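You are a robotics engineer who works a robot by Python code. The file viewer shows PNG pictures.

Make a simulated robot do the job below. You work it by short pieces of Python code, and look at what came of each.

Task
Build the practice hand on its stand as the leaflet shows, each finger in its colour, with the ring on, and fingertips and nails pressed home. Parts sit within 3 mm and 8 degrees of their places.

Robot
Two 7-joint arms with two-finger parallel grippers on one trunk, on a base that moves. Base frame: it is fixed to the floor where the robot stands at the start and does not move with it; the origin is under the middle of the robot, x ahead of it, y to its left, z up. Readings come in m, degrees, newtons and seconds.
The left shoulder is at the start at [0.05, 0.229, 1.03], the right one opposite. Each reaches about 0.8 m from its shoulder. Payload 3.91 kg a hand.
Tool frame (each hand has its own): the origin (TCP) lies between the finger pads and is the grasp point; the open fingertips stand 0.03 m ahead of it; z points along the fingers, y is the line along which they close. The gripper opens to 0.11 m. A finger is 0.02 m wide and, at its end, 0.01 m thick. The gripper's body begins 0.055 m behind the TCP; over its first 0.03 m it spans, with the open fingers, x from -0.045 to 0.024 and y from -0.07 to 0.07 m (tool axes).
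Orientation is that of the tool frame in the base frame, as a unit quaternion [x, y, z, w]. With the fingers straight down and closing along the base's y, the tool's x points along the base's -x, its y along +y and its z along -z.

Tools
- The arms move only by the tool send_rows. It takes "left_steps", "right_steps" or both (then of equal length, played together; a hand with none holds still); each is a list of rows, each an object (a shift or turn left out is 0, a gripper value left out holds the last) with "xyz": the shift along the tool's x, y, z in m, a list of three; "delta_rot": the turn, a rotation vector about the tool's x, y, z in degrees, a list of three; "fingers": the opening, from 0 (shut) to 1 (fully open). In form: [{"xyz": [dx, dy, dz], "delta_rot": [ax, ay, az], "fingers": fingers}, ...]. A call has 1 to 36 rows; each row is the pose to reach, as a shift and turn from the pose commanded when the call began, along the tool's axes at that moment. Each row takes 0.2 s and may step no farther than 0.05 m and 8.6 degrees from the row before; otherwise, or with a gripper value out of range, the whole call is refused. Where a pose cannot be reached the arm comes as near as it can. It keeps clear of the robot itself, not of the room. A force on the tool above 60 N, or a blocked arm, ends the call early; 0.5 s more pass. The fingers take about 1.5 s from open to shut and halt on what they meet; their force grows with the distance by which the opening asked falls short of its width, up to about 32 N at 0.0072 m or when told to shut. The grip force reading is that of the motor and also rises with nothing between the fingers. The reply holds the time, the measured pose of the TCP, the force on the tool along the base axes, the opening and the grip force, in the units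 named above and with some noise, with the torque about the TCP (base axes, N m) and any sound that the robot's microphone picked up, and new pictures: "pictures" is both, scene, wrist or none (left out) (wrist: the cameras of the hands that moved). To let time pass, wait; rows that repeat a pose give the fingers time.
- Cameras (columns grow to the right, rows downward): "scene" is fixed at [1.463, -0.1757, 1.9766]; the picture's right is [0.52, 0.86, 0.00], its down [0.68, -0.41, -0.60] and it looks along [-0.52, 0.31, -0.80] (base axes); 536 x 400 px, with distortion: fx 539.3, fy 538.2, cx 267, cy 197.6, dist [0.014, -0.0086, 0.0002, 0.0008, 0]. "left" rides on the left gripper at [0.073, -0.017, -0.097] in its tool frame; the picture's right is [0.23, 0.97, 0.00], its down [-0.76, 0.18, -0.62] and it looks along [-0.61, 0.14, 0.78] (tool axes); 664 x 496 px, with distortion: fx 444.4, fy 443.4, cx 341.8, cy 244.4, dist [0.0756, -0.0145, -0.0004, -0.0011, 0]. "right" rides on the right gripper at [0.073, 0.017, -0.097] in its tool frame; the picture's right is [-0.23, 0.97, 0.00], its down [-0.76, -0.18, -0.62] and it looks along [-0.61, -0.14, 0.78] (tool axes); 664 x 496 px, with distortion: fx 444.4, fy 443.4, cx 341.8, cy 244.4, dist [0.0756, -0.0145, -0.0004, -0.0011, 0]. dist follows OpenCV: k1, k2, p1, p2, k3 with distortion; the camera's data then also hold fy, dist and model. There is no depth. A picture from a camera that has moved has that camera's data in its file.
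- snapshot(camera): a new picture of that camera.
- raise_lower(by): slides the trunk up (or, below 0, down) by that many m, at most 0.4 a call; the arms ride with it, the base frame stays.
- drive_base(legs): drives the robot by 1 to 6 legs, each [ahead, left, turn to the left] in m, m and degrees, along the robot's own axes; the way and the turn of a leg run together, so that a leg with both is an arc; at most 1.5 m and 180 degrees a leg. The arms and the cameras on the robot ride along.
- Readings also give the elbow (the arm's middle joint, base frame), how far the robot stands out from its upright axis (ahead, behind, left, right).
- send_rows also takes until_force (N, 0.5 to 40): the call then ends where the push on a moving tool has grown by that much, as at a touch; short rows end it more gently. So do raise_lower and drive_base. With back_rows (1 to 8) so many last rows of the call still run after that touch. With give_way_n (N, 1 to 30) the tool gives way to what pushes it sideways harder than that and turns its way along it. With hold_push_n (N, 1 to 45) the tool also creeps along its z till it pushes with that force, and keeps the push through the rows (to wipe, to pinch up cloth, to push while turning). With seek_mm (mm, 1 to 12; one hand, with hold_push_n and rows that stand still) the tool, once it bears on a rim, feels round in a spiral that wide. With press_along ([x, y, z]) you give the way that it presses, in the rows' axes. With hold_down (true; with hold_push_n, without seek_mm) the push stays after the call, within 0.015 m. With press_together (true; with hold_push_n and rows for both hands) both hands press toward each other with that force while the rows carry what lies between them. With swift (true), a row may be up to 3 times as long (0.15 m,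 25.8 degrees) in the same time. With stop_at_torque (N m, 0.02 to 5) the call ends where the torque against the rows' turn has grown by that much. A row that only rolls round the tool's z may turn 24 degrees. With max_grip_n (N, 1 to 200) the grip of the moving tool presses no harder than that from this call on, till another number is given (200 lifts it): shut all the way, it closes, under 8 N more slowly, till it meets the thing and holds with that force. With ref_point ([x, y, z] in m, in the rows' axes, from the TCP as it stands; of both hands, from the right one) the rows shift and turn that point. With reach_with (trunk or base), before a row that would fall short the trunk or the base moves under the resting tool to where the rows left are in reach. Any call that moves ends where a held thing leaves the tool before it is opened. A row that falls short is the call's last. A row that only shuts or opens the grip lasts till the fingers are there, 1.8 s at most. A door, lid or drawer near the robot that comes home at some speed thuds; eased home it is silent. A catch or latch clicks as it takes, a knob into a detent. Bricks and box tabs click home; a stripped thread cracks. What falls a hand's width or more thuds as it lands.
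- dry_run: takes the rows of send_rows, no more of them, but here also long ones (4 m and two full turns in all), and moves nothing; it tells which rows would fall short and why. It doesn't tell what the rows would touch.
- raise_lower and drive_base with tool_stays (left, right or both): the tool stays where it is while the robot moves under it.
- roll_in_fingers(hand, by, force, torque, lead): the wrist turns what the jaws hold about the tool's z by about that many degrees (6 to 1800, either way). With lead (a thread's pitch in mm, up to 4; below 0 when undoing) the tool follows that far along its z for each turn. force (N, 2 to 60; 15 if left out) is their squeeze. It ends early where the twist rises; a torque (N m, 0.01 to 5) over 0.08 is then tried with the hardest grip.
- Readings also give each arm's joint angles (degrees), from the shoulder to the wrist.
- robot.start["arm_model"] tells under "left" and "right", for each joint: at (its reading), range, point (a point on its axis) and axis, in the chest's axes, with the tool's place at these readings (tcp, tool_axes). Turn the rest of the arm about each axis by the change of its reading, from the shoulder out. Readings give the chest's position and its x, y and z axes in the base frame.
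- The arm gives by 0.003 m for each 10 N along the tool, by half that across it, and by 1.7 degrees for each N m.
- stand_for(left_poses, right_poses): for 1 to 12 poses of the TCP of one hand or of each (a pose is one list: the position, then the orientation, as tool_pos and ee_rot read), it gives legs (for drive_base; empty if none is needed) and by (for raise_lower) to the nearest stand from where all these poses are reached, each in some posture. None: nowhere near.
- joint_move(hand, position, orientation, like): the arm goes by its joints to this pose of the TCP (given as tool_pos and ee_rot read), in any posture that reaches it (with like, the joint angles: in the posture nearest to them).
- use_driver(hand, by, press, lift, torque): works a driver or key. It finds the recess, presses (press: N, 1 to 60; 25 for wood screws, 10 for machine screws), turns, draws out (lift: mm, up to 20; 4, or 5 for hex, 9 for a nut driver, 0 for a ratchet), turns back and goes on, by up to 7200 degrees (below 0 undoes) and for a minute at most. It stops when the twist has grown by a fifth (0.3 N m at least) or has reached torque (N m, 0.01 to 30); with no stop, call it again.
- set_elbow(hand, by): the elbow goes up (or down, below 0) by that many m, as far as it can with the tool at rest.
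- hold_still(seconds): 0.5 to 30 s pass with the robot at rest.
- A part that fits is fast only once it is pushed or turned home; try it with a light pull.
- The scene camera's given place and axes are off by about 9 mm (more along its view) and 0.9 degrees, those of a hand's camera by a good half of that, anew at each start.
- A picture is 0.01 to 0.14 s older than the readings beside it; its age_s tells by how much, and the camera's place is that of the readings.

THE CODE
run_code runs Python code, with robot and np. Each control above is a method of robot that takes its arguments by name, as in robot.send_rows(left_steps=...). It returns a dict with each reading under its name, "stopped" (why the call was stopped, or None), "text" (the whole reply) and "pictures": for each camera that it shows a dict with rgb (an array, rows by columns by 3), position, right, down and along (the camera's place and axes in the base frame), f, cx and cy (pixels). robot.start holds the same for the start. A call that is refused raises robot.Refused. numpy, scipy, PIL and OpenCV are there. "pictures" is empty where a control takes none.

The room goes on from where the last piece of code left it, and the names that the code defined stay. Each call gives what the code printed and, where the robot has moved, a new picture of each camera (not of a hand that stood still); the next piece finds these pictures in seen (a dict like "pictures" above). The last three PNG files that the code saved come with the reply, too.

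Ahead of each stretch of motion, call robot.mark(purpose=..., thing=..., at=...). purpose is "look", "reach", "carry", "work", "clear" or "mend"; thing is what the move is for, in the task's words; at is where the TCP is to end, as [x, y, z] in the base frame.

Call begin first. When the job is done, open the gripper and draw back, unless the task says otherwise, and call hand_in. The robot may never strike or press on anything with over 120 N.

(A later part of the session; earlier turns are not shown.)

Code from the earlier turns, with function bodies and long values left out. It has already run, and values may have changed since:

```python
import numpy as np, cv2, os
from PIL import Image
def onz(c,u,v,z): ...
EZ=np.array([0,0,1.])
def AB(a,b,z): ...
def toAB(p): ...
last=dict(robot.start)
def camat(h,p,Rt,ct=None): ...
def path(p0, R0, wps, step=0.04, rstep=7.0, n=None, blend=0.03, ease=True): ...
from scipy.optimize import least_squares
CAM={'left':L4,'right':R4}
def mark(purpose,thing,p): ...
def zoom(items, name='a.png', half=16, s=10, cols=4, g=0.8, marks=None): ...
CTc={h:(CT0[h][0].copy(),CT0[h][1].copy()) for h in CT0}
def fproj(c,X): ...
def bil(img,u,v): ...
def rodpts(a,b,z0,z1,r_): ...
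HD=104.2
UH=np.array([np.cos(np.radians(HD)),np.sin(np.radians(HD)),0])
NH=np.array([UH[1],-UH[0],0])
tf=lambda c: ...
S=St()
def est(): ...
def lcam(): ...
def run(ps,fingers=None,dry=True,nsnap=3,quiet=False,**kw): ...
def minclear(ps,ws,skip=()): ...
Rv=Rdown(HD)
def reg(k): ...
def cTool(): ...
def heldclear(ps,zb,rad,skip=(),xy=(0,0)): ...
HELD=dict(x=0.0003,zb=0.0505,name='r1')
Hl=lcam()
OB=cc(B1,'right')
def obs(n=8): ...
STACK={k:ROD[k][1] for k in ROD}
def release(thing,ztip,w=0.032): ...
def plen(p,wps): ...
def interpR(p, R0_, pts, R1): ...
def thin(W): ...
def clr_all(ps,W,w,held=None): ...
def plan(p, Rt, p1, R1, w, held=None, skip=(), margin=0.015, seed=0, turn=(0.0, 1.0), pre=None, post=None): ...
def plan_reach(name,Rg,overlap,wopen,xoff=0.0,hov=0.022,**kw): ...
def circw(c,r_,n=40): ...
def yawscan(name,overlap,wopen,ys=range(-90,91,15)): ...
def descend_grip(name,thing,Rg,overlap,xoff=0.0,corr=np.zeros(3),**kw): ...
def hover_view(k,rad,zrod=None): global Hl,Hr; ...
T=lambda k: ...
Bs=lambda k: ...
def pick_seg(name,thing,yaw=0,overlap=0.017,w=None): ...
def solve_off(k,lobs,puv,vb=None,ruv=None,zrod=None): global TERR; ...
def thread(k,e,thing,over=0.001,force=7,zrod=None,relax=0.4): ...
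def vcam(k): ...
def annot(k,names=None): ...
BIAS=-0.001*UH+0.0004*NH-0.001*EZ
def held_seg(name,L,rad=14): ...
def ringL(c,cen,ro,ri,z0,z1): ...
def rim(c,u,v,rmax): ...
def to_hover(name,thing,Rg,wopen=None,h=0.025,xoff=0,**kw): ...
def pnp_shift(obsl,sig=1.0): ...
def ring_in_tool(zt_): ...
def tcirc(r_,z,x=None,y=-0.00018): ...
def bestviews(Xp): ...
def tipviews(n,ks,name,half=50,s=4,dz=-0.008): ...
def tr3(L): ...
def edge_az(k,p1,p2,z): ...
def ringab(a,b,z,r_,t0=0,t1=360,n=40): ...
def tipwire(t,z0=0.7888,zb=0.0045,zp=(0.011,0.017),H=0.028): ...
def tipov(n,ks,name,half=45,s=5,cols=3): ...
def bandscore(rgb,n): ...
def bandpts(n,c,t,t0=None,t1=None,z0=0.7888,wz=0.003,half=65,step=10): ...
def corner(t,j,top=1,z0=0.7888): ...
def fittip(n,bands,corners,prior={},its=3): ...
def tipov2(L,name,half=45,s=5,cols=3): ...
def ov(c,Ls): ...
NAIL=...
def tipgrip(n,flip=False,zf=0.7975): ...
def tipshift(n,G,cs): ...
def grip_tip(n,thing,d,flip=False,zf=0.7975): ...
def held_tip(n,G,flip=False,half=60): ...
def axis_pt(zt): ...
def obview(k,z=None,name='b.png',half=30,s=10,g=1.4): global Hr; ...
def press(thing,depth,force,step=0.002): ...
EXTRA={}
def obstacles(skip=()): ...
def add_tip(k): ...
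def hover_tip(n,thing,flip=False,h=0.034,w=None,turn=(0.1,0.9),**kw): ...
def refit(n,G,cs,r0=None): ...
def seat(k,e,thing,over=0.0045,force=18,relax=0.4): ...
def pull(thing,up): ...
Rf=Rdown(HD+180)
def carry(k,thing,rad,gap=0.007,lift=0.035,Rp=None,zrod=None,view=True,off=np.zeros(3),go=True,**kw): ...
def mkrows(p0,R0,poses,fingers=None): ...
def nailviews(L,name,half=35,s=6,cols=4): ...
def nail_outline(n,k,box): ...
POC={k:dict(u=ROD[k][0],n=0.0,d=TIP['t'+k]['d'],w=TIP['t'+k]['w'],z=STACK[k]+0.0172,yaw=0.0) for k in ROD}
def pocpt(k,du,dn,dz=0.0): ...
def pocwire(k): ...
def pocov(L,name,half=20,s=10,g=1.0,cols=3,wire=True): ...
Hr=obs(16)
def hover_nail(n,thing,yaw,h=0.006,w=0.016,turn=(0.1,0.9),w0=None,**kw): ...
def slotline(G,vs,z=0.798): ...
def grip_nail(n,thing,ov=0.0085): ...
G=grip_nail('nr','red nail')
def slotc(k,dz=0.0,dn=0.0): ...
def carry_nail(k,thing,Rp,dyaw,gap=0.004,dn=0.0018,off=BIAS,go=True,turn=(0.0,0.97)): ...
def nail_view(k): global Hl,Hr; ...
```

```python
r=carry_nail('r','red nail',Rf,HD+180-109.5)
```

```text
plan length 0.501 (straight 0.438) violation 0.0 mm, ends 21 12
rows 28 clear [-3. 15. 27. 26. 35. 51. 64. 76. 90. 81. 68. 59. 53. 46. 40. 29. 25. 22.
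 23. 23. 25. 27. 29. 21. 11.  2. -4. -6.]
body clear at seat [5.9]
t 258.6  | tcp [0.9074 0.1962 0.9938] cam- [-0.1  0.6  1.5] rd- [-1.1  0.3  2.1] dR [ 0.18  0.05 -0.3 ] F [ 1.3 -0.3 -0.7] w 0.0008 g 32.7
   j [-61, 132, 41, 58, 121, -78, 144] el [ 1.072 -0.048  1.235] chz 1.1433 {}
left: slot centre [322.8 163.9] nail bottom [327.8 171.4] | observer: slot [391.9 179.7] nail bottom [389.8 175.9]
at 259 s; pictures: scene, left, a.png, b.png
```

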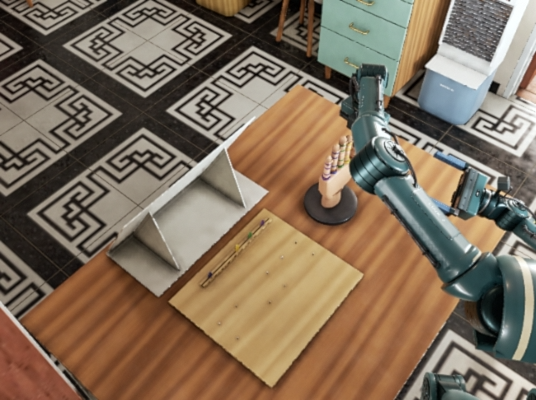

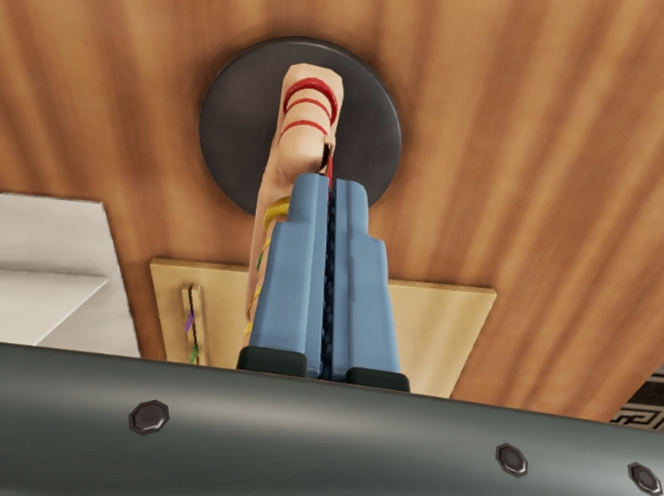

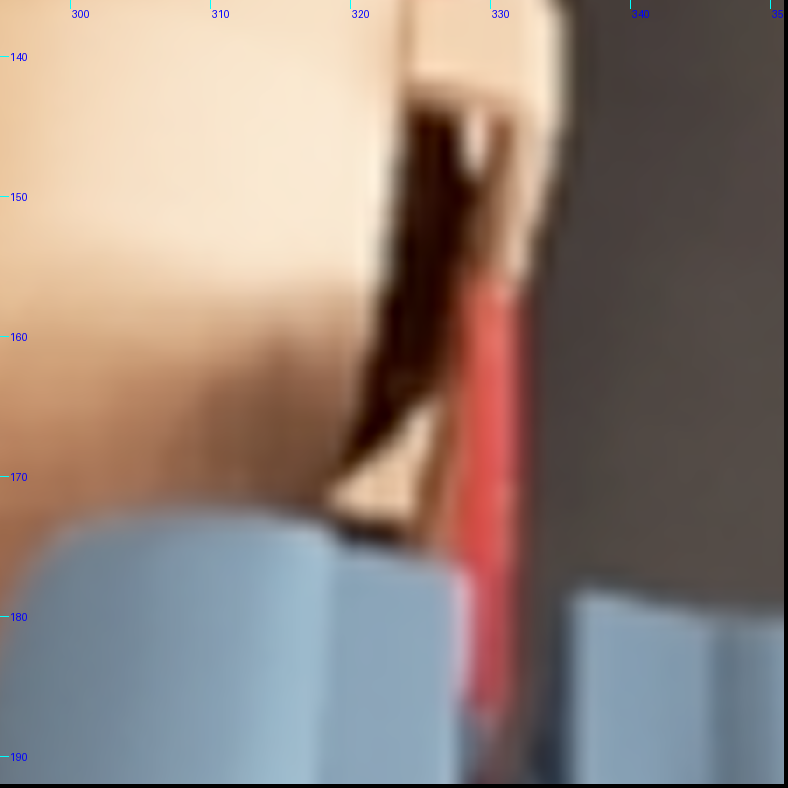

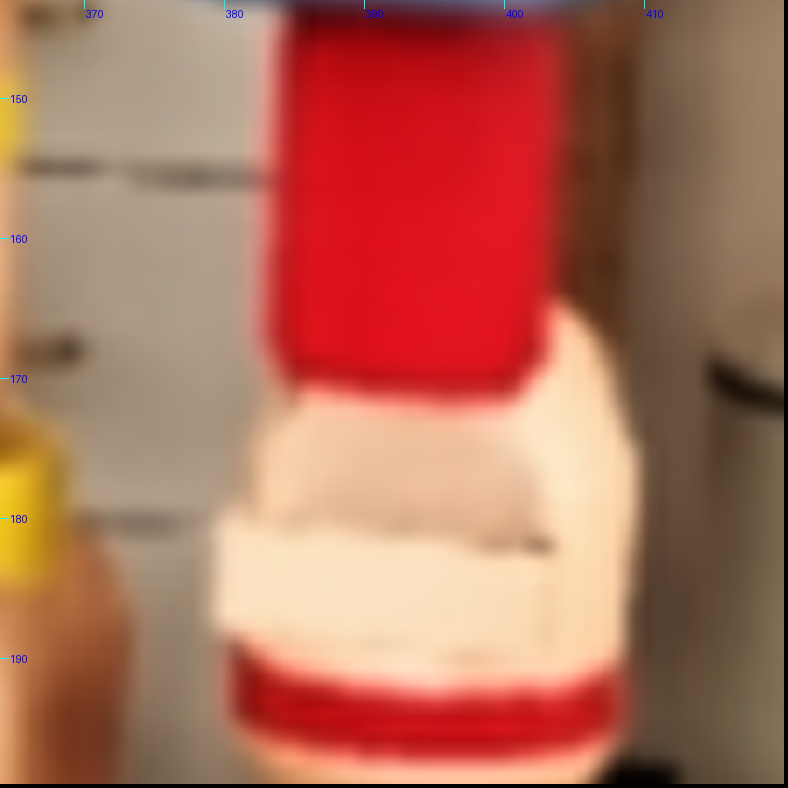

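```python
def nail_solve(k,lp,nl,op,on,Wn=None,show=True):
    # lp: left-cam pocket points [((du,dn),uv)], nl: [(side y of edge mm, uv)] near bottom corner of nail
    # op: observer pocket (left u,right u,v mid, v top at middle); on: observer nail (left u,right u,v, v bottom)
    Rt=tf(CAM['left'])[1]; t=POC[k]; t0=dict(t); Wn=Wn or t['w']-0.0024; sy=np.sign(Rt[:,1]@NH)
    def model(x):
        t.update(u=t0['u']+x[6]*1e-3,n=t0['n']+x[7]*1e-3,z=t0['z']+x[8]*1e-3); p=S.p+x[:3]*1e-3
        return p,(lambda dx,dy,dz=0: p+Rt@np.array([HELD['x']+x[3]*1e-3+dx,x[4]*1e-3+sy*dy,HELD['zb']+x[5]*1e-3-dz]))
    def uat(A_,B_,v): q=fproj(OB,np.array([A_,B_])); return q[0,0]+(q[1,0]-q[0,0])/(q[1,1]-q[0,1])*(v-q[0,1])
    def f(x):
        p,npt=model(x); c=camat('left',p,Rt,CTc['left']); out=[(fproj(c,pocpt(k,du,dn))[0]-uv)/[0.3,0.8] for (du,dn),uv in lp]
        out+=[(fproj(c,npt(Wn/2-0.0008,dy))[0]-uv)/[0.35,1.5] for dy,uv in nl]
        w,d=t['w']/2,t['d']; su=x[9]; sv=x[10]; sx=np.sign(Rt[:,0]@UH)
        pl,pr=[uat(pocpt(k,s_*w,d),pocpt(k,s_*w,d,-0.006),op[2]-sv)+su for s_ in(-1,1)]
        nl_,nr_=[uat(npt(s_*sx*Wn/2,-0.0006),npt(s_*sx*Wn/2,-0.0006,0.01),on[2]-sv)+su for s_ in(-1,1)]
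        out.append([((pl+pr)-(op[0]+op[1]))/2/0.2,((nl_+nr_)-(on[0]+on[1]))/2/0.15,(fproj(OB,pocpt(k,0,d))[0,1]+sv-op[3])/0.3,(fproj(OB,npt(0,0.001))[0,1]+sv-on[3])/0.3])
        f.w=((pr-pl),op[1]-op[0],nr_-nl_,on[1]-on[0])
        out.append(x/[1.5,1.5,1.5,1.5,0.25,2.0,0.7,0.7,0.7,0.8,0.8]); return np.concatenate(out)
    s=least_squares(f,np.zeros(11)); f(s.x); p,npt=model(s.x); e=npt(0,0)-slotc(k); c=camat('left',p,Rt,CTc['left']); c['rgb']=Hl['rgb']
    print('tool err u,n,z',np.round([s.x[:3]@UH,s.x[:3]@NH,s.x[2]],2),'nail dx,dy,dzb',s.x[3:6].round(2),'pocket',s.x[6:9].round(2),'obs',s.x[9:].round(2))
    print('nail-slot u,n,z',(np.array([e@UH,e@NH,e[2]])*1000).round(2),'res',s.fun[:-11].round(1),'widths',np.round(f.w,1))
    if show:
        w,d=t['w']/2-0.00095,t['d']-0.00095; Li=np.array([pocpt(k,-w,d),pocpt(k,w,d),pocpt(k,w,d-0.0027),pocpt(k,-w,d-0.0027),pocpt(k,-w,d)])
        Ln=np.array([npt(a_*Wn/2,b_*0.0011) for a_,b_ in((-1,-1),(1,-1),(1,1),(-1,1),(-1,-1))]); q=fproj(c,slotc(k))[0]
        zoom([(c,q[0],q[1],[],[fproj(c,L_) for L_ in (Li,Ln,pocwire(k)[0])])],half=28,s=14,g=0.8,name='c.png')
    t.update(t0); HELD['zbm']=HELD['zb']+s.x[5]*1e-3; return e
t=POC['r']; wi=t['w']/2-0.00095
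e=nail_solve('r',[((wi,t['d']-0.00095),(331.8,144.3)),((wi,t['d']-0.00365),(323.8,143))],[(-0.0011,(328.3,155.7))],(379.3,402,185,181.1),(382.9,403.4,165,171.3))
g_=Hr['rgb'].astype(float)
for v in (150,160,165): print(v,(g_[v,380:408,0]-g_[v,380:408,1]).round().astype(int))
for v in (184,186): print(v,g_[v,376:410].mean(1).round().astype(int))
```

```text
tool err u,n,z [ 0.15 -0.31  1.62] nail dx,dy,dzb [ 1.27 -0.22 -1.99] pocket [-0.    0.08 -0.44] obs [0.   0.08]
nail-slot u,n,z [0.59 1.58 7.19] res [-1.5  0.5  1.5  0.3  0.4 -0.9  0.4 -0.3  0.  -0.1] widths [22.9 22.7 19.9 20.5]
150 [ 12  14  24  51  97 141 166 176 178 179 179 178 178 177 177 177 175 172
 169 167 165 164 159 142 110  76  53  44]
160 [ 14  20  39  77 125 160 176 181 183 186 187 188 187 185 184 183 183 181
 181 180 180 176 162 131  92  62  48  41]
165 [ 14  21  45  88 136 168 180 184 185 187 187 188 187 186 186 185 184 184
 183 183 182 174 154 116  77  52  44  40]
184 [177 176 179 197 226 234 234 235 235 235 235 234 234 234 234 234 234 234
 234 234 234 233 233 232 232 232 232 228 228 230 228 227 218 168]
186 [170 170 175 198 228 234 234 234 234 235 235 235 235 235 235 234 234 234
 234 233 233 233 232 232 231 230 229 225 227 229 227 225 214 148]
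at 259 s; pictures: c.png
```

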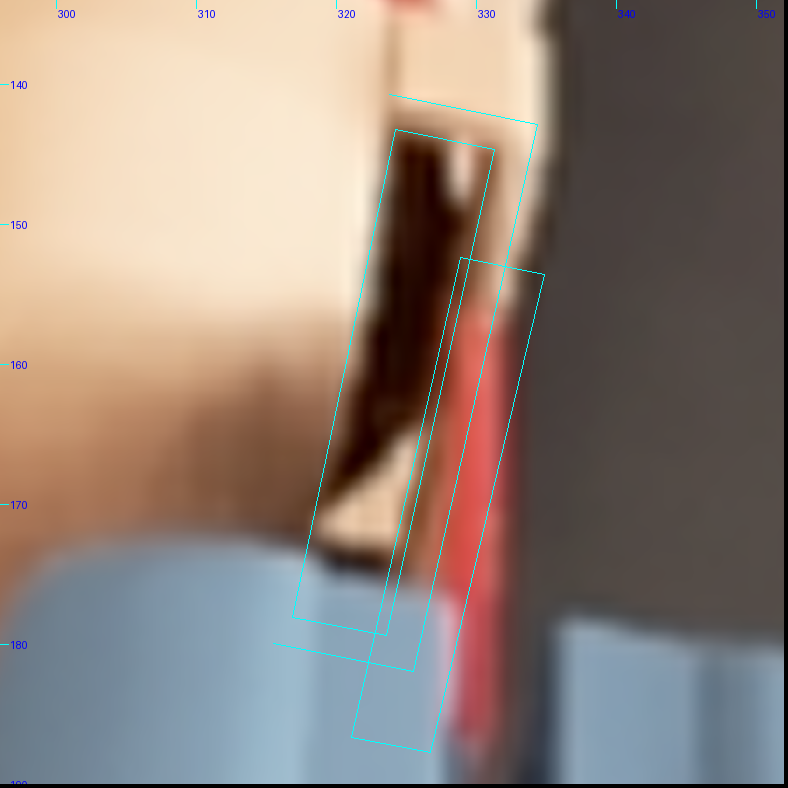

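```python
def to_mouth(k,e,thing,h=0.0012):
    p,Rt=est(); d=-np.array([e[0],e[1],0]); dz=e[2]-h
    ps=[(p+d*0.7-dz*0.35*EZ,Rt),(p+d-dz*0.75*EZ,Rt),(p+d-dz*EZ,Rt)]
    mark('carry',thing,ps[-1][0]); S.t=last['time_s']+5; r=run(ps,nsnap=8,until_force=5); S.t=r['time_s']; nail_view(k); return r
r=to_mouth('r',e,'red nail')
```

```text
t 259.6  | tcp [0.9058 0.1957 0.9878] cam- [-1.9  1.6  1.9] rd- [-0.4  0.8  1.4] dR [ 0.16  0.12 -0.3 ] F [-0.3 -0.3  0.1] w 0.0008 g 32.2
   j [-62, 132, 41, 58, 121, -78, 143] el [ 1.071 -0.046  1.232] chz 1.1433 {}
left: slot centre [326.9 171.2] nail bottom [327.9 171.4] | observer: slot [391.9 179.7] nail bottom [389.3 183.6]
at 260 s; pictures: scene, left, a.png, b.png
```

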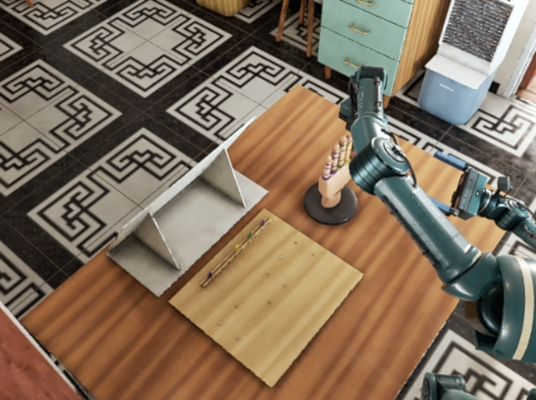

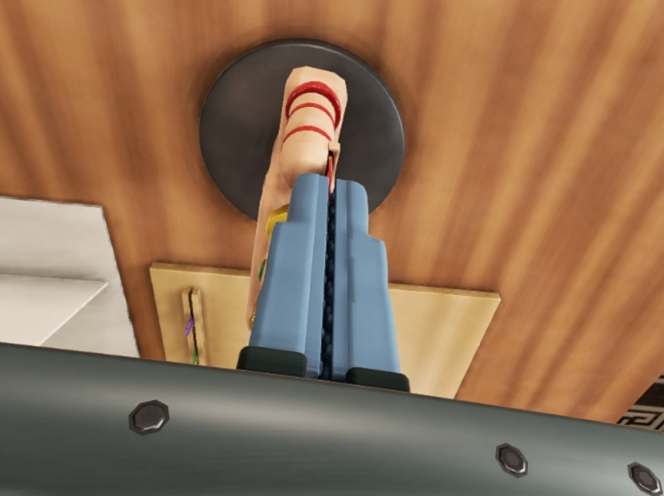

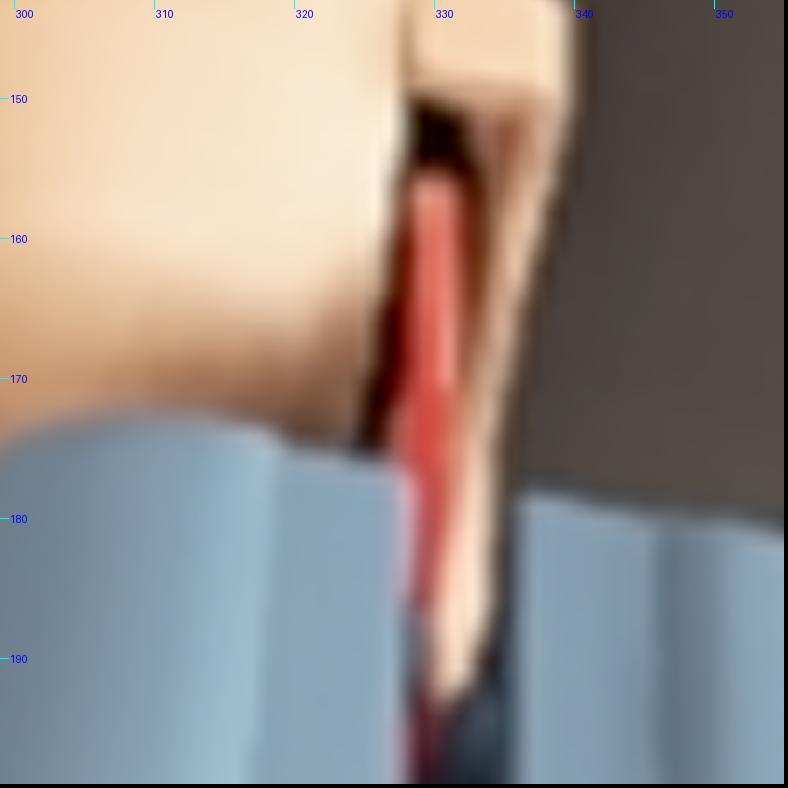

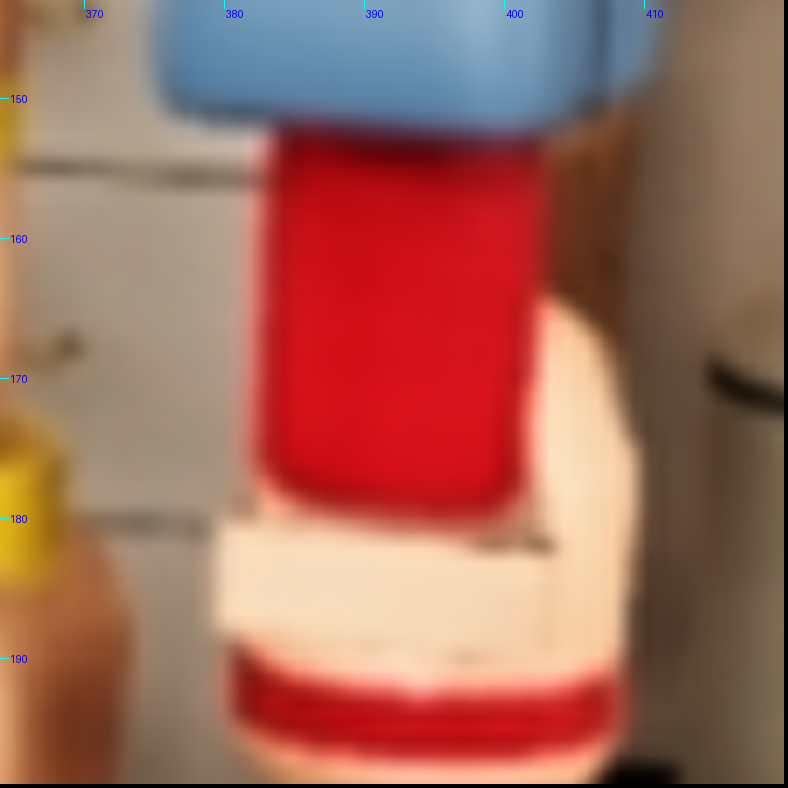

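```python
def ob_edges(Hr,n,v,u0,u1):
    g_=Hr['rgb'].astype(float)[v-1:v+2].mean(0); sc={'r':g_[:,0]-g_[:,1],'y':g_[:,1]-g_[:,2],'g':g_[:,1]-g_[:,0],'b':g_[:,2]-g_[:,0],'p':g_[:,2]-g_[:,1]}[n]
    pr=sc[u0:u1]; m=len(pr)//2; hi=np.median(pr[m-4:m+5]); out=[]
    for sg,lo in((-1,pr[:2].mean()),(1,pr[-2:].mean())):
        th=(hi+lo)/2; i=m
        while pr[i+sg]>th: i+=sg
        out.append(u0+i+sg*(pr[i]-th)/(pr[i]-pr[i+sg]))
    return out
for v in (160,168,174): q=ob_edges(Hr,'r',v,378,407); print(v,np.round(q,2),round(np.mean(q),2))
q=ob_edges(Hr,'r',172,378,407)
e=nail_solve('r',[((wi,t['d']-0.00085),(336.2,151.3)),((wi,t['d']-0.00375),(328,150))],[(-0.0011,(328.5,155.7))],(379.3,402,185,181.1),(q[0],q[1],172,179.7))
```

```text
160 [382.86 402.61] 392.74
168 [382.57 401.97] 392.27
174 [382.41 401.44] 391.93
tool err u,n,z [ 0.05 -0.28  1.45] nail dx,dy,dzb [ 0.93 -0.11 -1.7 ] pocket [-0.01  0.09 -0.42] obs [-0.01  0.1 ]
nail-slot u,n,z [-0.43  0.08  0.71] res [-0.6  0.4  0.6  0.1  0.2 -0.5  0.2 -0.2 -0.  -0. ] widths [22.9 22.7 19.7 19.1]
at 260 s; pictures: c.png
```

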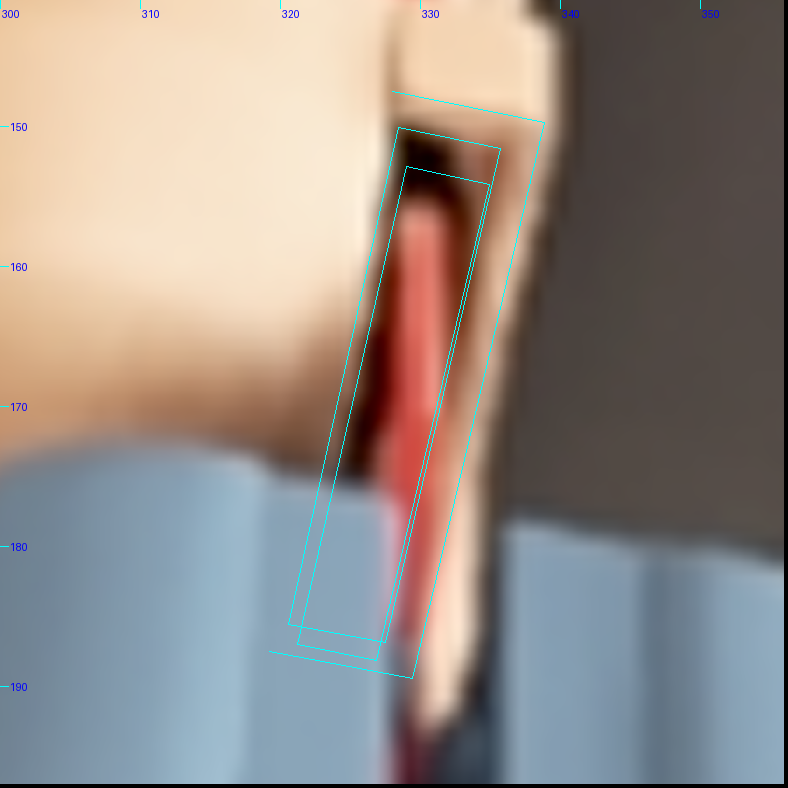

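```python
def insert(k,du,dn,h,thing,over=0.0035,force=11):
    p,Rt=est(); d=du*UH+dn*NH; tot=h+0.006+over
    ps=[(p+d-min(h*0.5,0.002)*EZ,Rt)]; ps+=path(*ps[-1],[(p+d-tot*EZ,Rt)],step=0.002,ease=False,blend=0)
    mark('work',thing,p+d-(h+0.006)*EZ); r=run(ps,until_force=force); print('dropped %.1f; floor at %.1f mm'%((p[2]-S.p[2])*1000,(h+0.006)*1000)); nail_view(k); return r
r=insert('r',0.00025,-0.0001,0.0008,'red nail')
```

```text
t 261.0  | tcp [0.9057 0.196  0.9775] cam- [-0.1  0.5  6.4] rd- [-0.7  0.4  6.2] dR [ 0.22  0.26 -0.28] F [-0.6 -0.5  9.8] w 0.0008 g 31.9
   j [-62, 133, 38, 58, 123, -76, 143] el [ 1.075 -0.048  1.233] chz 1.1418 {'heard': 'snap'}
dropped 10.3; floor at 6.8 mm
left: slot centre [326.4 186.6] nail bottom [328.2 171.7] | observer: slot [391.9 179.7] nail bottom [389.  197.4]
at 261 s; pictures: scene, left, a.png, b.png
```

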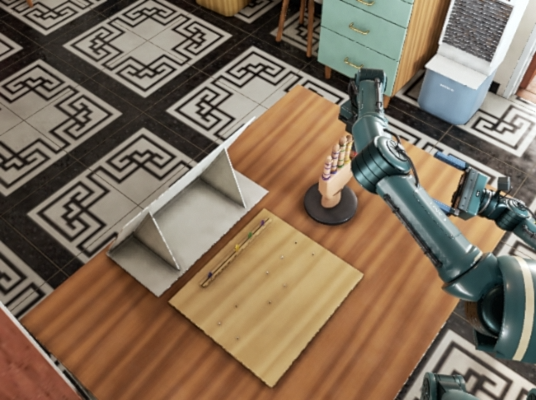

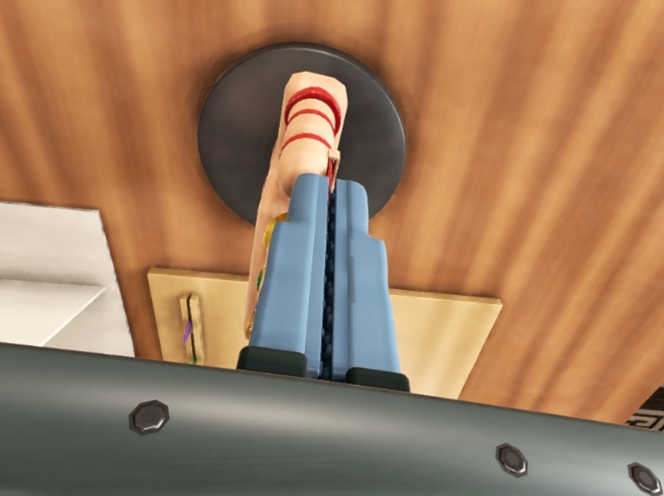

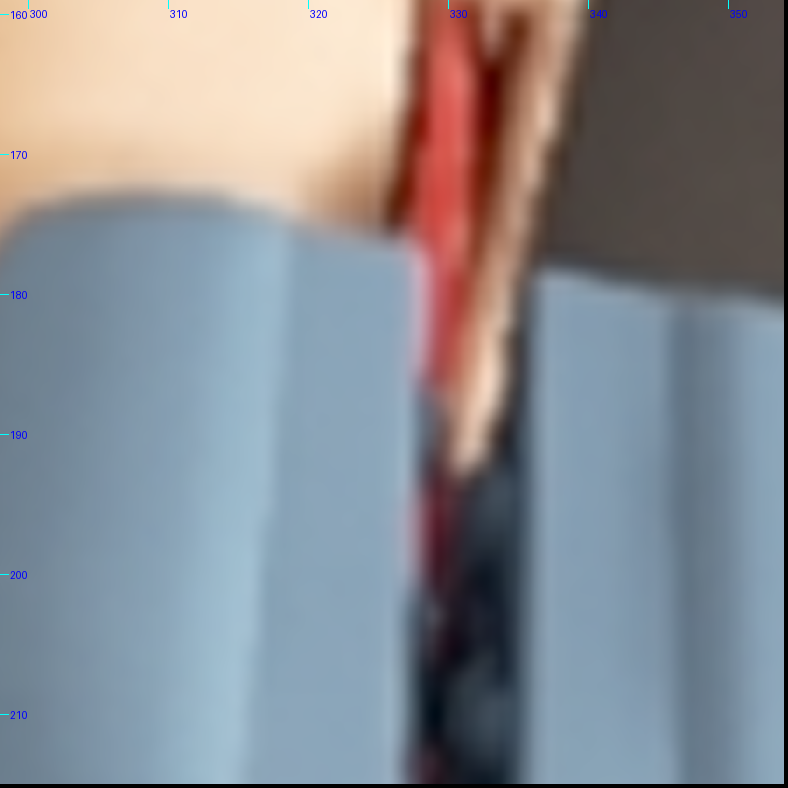

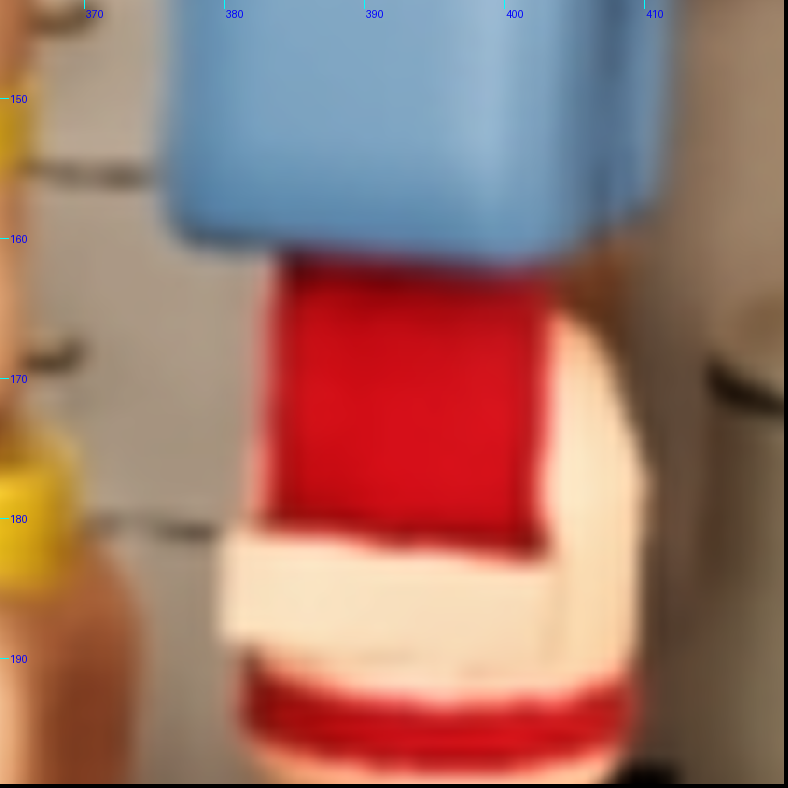

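```python
r=pull('red nail',0.0075); obview('r',STACK['r']+0.022,name='c.png',half=28,s=14,g=1.6)
```

```text
t 261.7  | tcp [0.9057 0.196  0.985 ] cam- [-0.6  1.  -0.8] rd- [-1.   0.6 -1.1] dR [ 0.09 -0.05 -0.36] F [-0.  -0.4 -3.3] w 0.0008 g 32.4
at 262 s; pictures: scene, c.png
```

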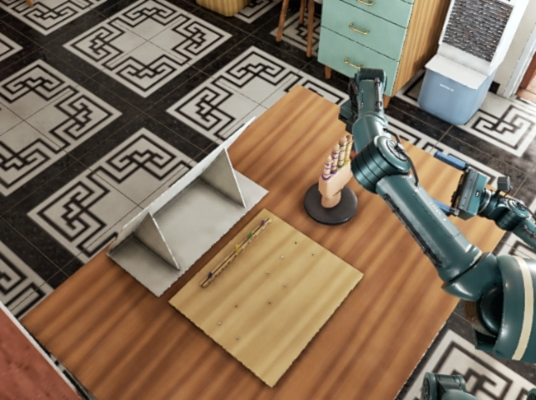

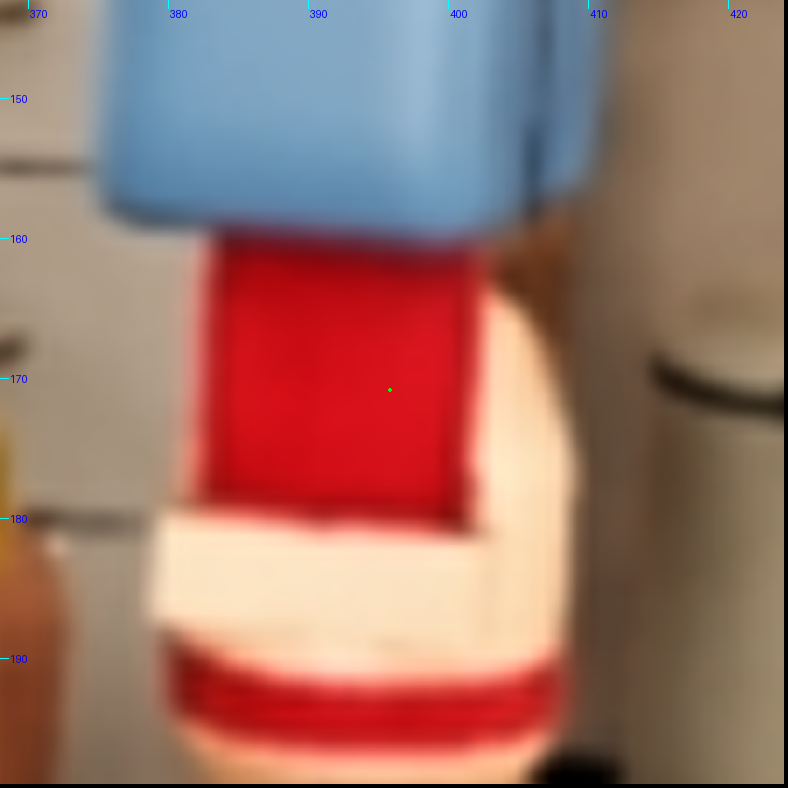

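```python
def add_nail(k):
    W=[]
    for du,h_ in((-0.005,0.016),(0,0.022),(0.005,0.016)):
        a_,b_,_=toAB(pocpt(k,du,POC[k]['d']-0.0023)); W.append(rodpts(a_,b_,POC[k]['z'],POC[k]['z']+h_,0.002))
    EXTRA['n'+k+'_']=np.vstack(W)
add_nail('r'); r=release('red nail',POC['r']['z']+0.0235+0.010,w=0.016)
for n in NAIL: NAIL[n][0]=0.8011; NAIL[n][2]=0.8193
NAIL['ny'][1]=-0.1533
G=hover_nail('ny','yellow nail',289.5,w=None)
print(slotline(G,[80,90,100,110,120,130,210,215,220]).round(4))
obview('r',STACK['r']+0.022,name='c.png',half=32,s=12,g=1.6)
```

```text
t 262.8  | tcp [0.9057 0.196  1.0024] cam- [-0.2 -0.2 -0.2] rd- [-1.7 -0.6 -0.5] dR [ 0.1  -0.07 -0.21] F [-0.2 -0.2 -0.8] w 0.0158 g 0.0
plan length 0.513 (straight 0.385) violation 0.0 mm, ends 11 29
16 [13. 36. 47. 37. 27. 26. 37. 39. 41. 46. 62. 66. 47. 26. 13.  9.]
t 266.5  | tcp [ 0.8011 -0.1533  0.8553] cam- [-0.4  0.2 -0.4] rd- [-2.4 -0.7 -0.5] dR [ 0.03 -0.01 -0.24] F [-1.1  1.2 -0.5] w 0.0158 g 0.2
   j [8, 78, -6, 48, 80, -84, 110] el [ 1.086 -0.237  1.082] chz 1.1417 {}
[[-0.1222  0.8014  2.85  ]
 [-0.1254  0.8014  2.85  ]
 [-0.1288  0.8014  2.75  ]
 [-0.1323  0.8014  2.85  ]
 [-0.1359  0.8014  2.8   ]
 [-0.1396  0.8014  2.8   ]
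 [-0.1741  0.8015  2.7   ]
 [-0.1766  0.8015  2.8   ]
 [-0.1791  0.8015  2.75  ]]
at 266 s; pictures: scene, left, a.png, c.png
```

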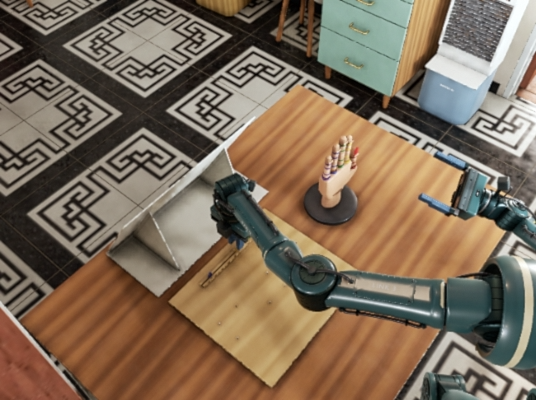

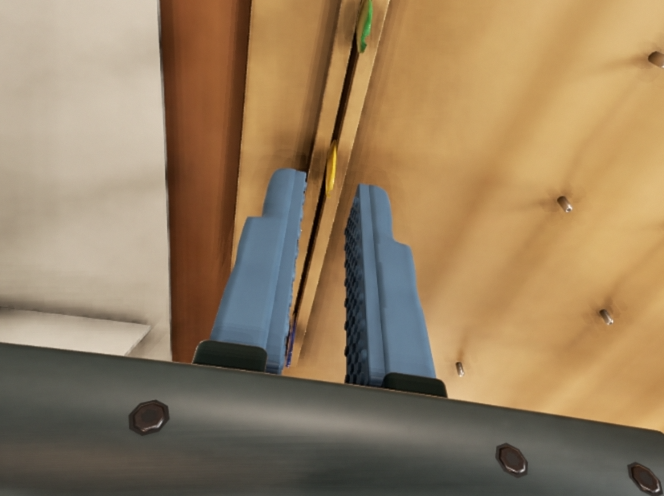

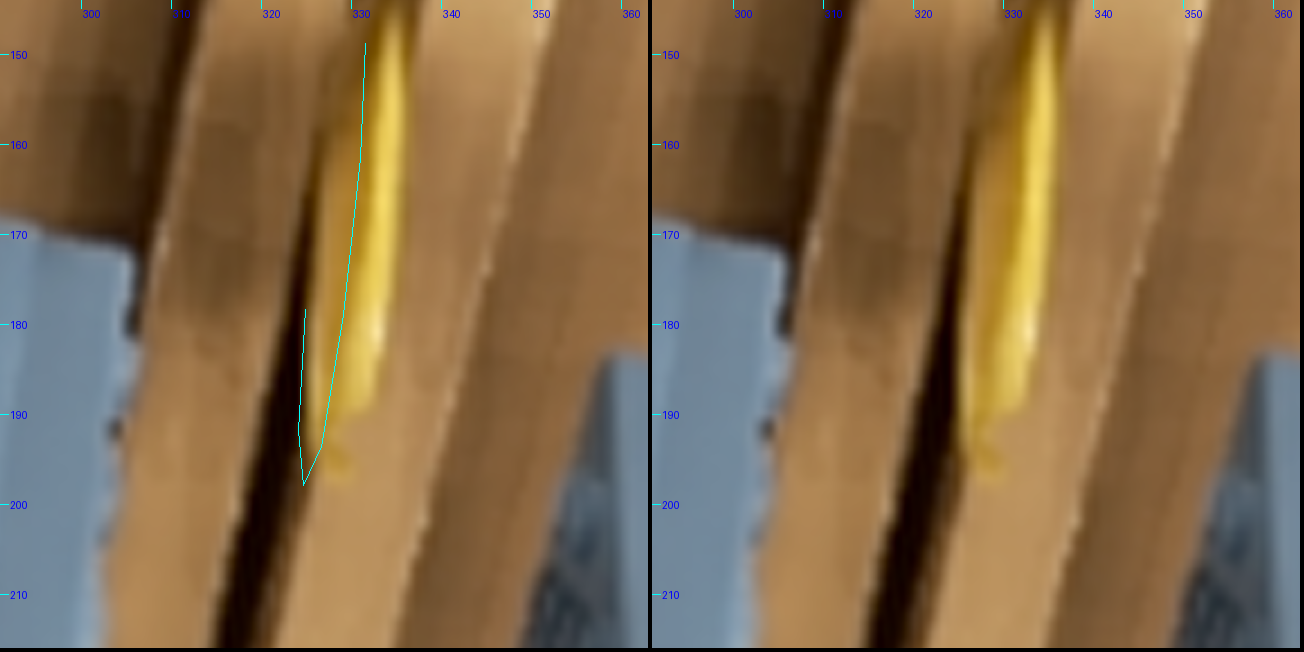

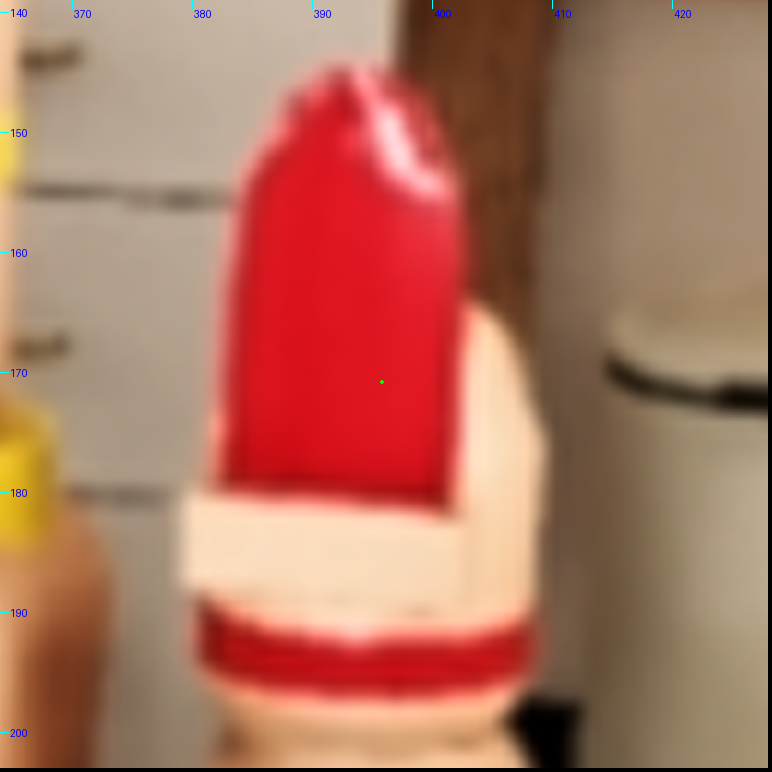

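```python
NAIL['ny']=[0.8015,-0.1533+0.0013,0.8193]
G=grip_nail('ny','yellow nail')
assert 0.0003<last['left_gripper_width']<0.002
Image.open('a.png').save('c.png')
HELD.clear(); HELD.update(name='ny',x=0.0,y=0.0,zb=float(S.p[2]-0.7909))
for k in POC: POC[k]['z']-=0.0004
POC['b']['z']-=0.0007; POC['g']['z']-=0.0003
ps=carry_nail('y','yellow nail',Rv,HD-289.5,gap=0.003,dn=0.0013,go=False)
```

```text
t 267.8  | tcp [ 0.8015 -0.152   0.8408] cam- [ 0.1  0.9 -1. ] rd- [-0.6 -0.4  0.8] dR [ 0.1   0.04 -0.05] F [-1.  -0.8 -0.7] w 0.0012 g 32.2
   j [8, 77, -6, 47, 79, -83, 110] el [ 1.087 -0.237  1.073] chz 1.1417 {}
plan length 0.434 (straight 0.395) violation 0.0 mm, ends 23 9
rows 29 clear [-2. 17. 30. 29. 34. 39. 46. 54. 64. 75. 66. 56. 54. 56. 50. 47. 33. 25.
 22. 19. 24. 25. 31. 31. 17.  8. -1. -6. -7.]
body clear at seat [3.6]
every row is in reach [[0.802, -0.152, 0.846], [0.802, -0.151, 0.865], [0.807, -0.141, 0.88], [0.814, -0.129, 0.891], [0.82, -0.117, 0.902], [0.827, -0.105, 0.913], [0.833, -0.093, 0.924], [0.84, -0.08, 0.935], [0.847, -0.068, 0.946], [0.853, -0.056, 0.957], [0.86, -0.044, 0.967], [0.866, -0.031, 0.978], [0.873, -0.019, 0.989], [0.88, -0.007, 0.999], [0.886, 0.007, 1.008], [0.893, 0.021, 1.017], [0.9, 0.035, 1.025], [0.907, 0.049, 1.034], [0.913, 0.063, 1.042], [0.92, 0.077, 1.051], [0.927, 0.091, 1.059], [0.934, 0.104, 1.068], [0.941, 0.118, 1.076], [0.941, 0.132, 1.083], [0.924, 0.148, 1.084], [0.907, 0.162, 1.084], [0.904, 0.163, 1.071], [0.903, 0.163, 1.065], [0.903, 0.163, 1.062]]
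at 268 s; pictures: scene, left, a.png, c.png
```

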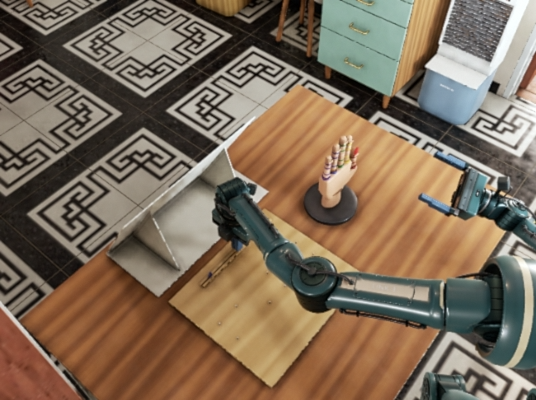

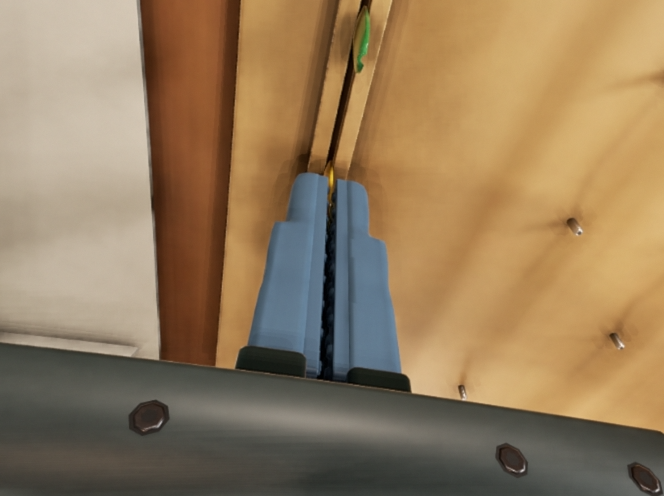

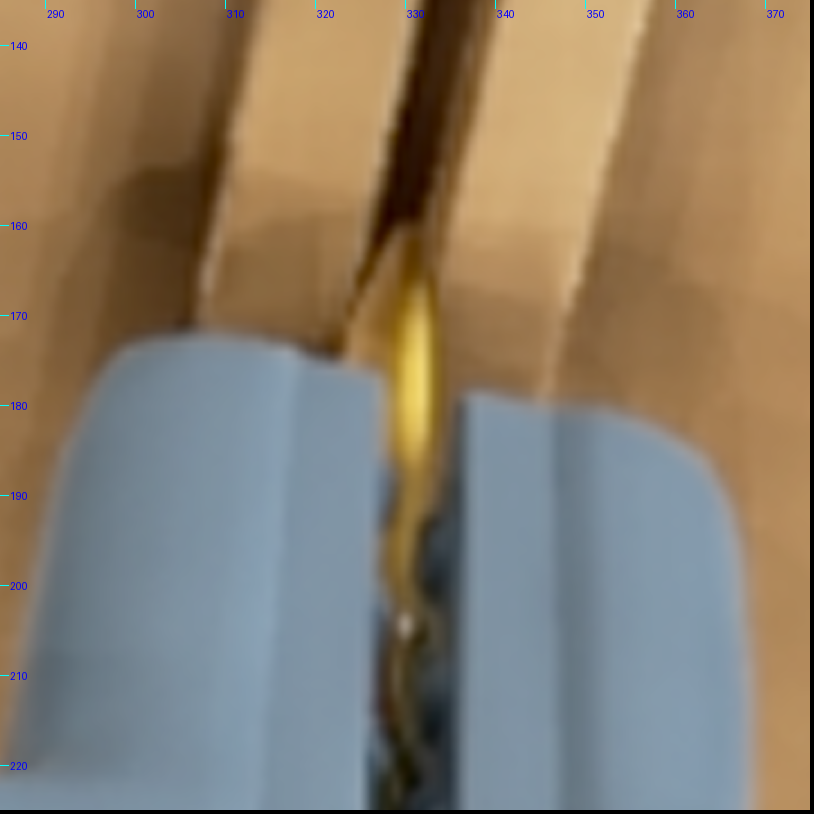

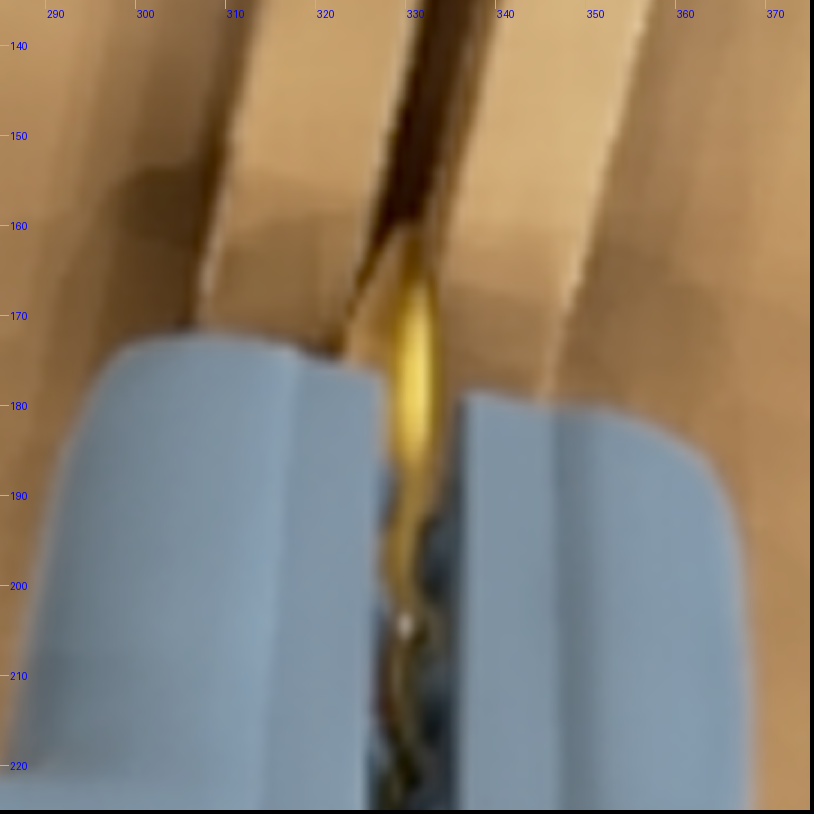

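```python
r=carry_nail('y','yellow nail',Rv,HD-289.5,gap=0.003,dn=0.0013)
```

```text
plan length 0.434 (straight 0.395) violation 0.0 mm, ends 23 9
rows 29 clear [-2. 17. 30. 29. 34. 39. 46. 54. 64. 75. 66. 56. 54. 56. 50. 47. 33. 25.
 22. 19. 24. 25. 31. 31. 17.  8. -1. -6. -7.]
body clear at seat [3.6]
t 273.9  | tcp [0.9028 0.1634 1.0617] cam- [-1.  -0.1 -0.5] rd- [-1.5 -1.2  0.1] dR [ 0.18  0.22 -0.13] F [0.  0.6 0.6] w 0.0008 g 31.9
   j [-50, 129, 37, 60, 121, -86, -38] el [ 1.078 -0.082  1.26 ] chz 1.1417 {}
left: slot centre [331.4 173.5] nail bottom [327.4 173. ] | observer: slot [351.9  72. ] nail bottom [349.6  68.9]
at 274 s; pictures: scene, left, a.png, b.png
```

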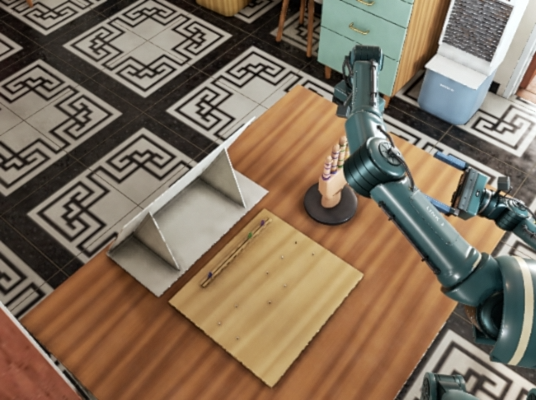

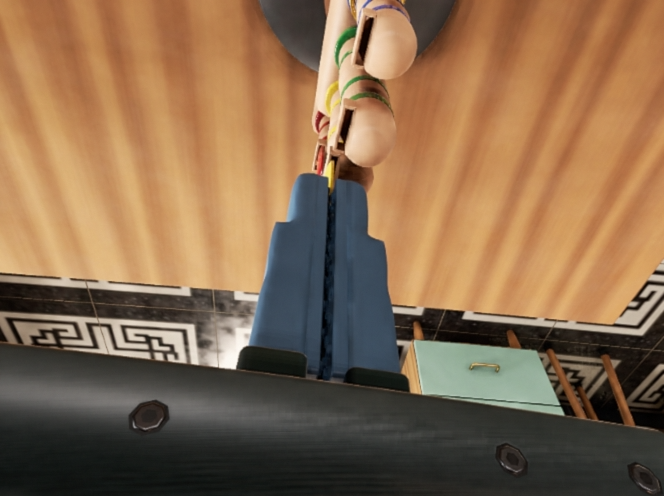

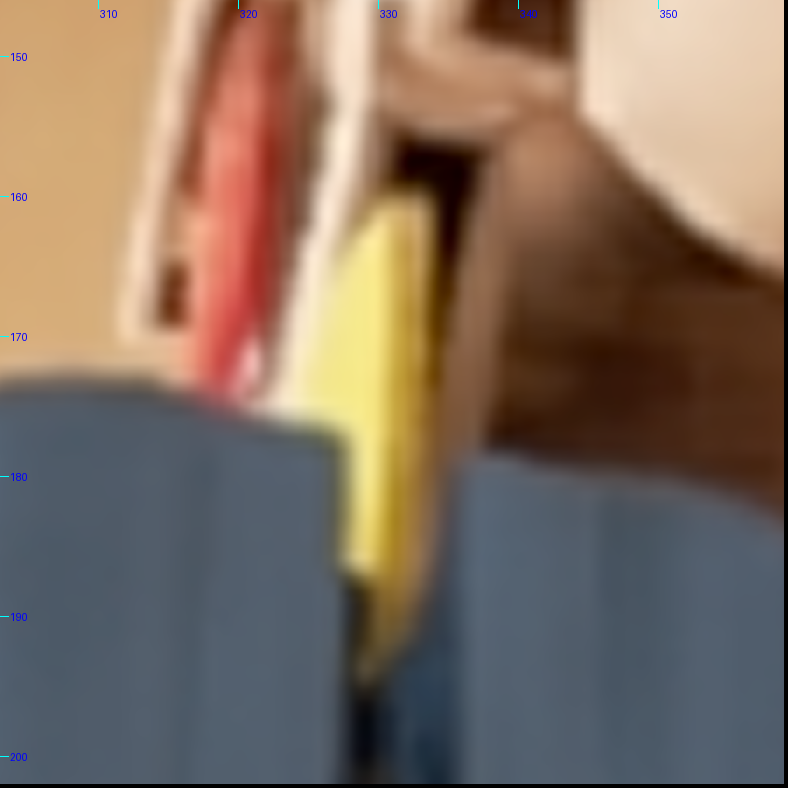

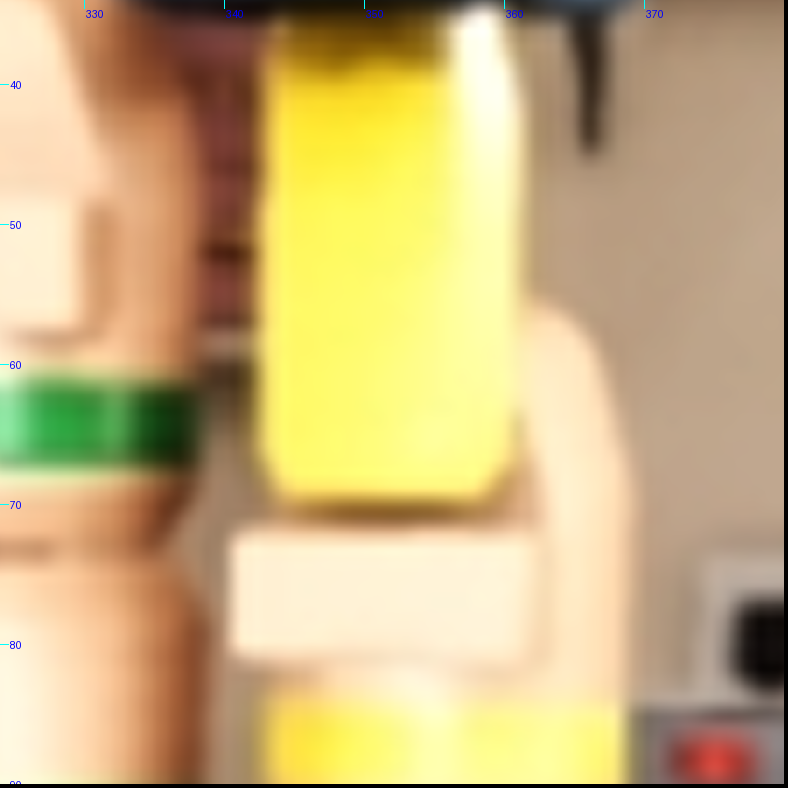

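```python
g_=Hr['rgb'].astype(float)
for v in (46,52): print(v,g_[v,338:366].mean(1).round().astype(int))
for v in (75,78): print(v,g_[v,336:371].mean(1).round().astype(int))
t=POC['y']; wi=t['w']/2-0.00095
e=nail_solve('y',[((-wi,t['d']-0.00085),(330.0,155.2)),((-wi,t['d']-0.00375),(337.7,156.4))],[(-0.0011,(333.8,159.7))],(340.3,361.4,76,71.8),(342.4,361.4,52,69.7))
```

```text
46 [145 119 109 106 119 173 208 205 203 203 204 205 206 208 211 214 216 219
 227 235 241 244 242 224 189 181 181 180]
52 [137  95  81  88 132 199 217 215 215 215 216 216 216 217 218 219 222 224
 229 233 236 238 236 215 191 188 190 190]
75 [162 162 169 169 184 234 242 243 243 243 243 243 243 244 244 244 244 244
 244 244 244 244 244 245 244 243 236 231 236 239 237 233 226 208 190]
78 [160 146 140 158 186 235 242 242 243 243 243 243 243 243 243 243 243 243
 244 244 244 244 245 244 244 240 234 230 236 238 235 232 226 203 190]
tool err u,n,z [ 0.64 -0.56  0.11] nail dx,dy,dzb [ 0.02 -0.02  0.68] pocket [0.05 0.04 0.09] obs [ 0.18 -0.09]
nail-slot u,n,z [-0.25  0.94  1.33] res [-0.  -0.2  0.1  0.3  0.  -0.1 -0.1  0.   0.1 -0. ] widths [20.9 21.1 18.  19. ]
at 274 s; pictures: c.png
```

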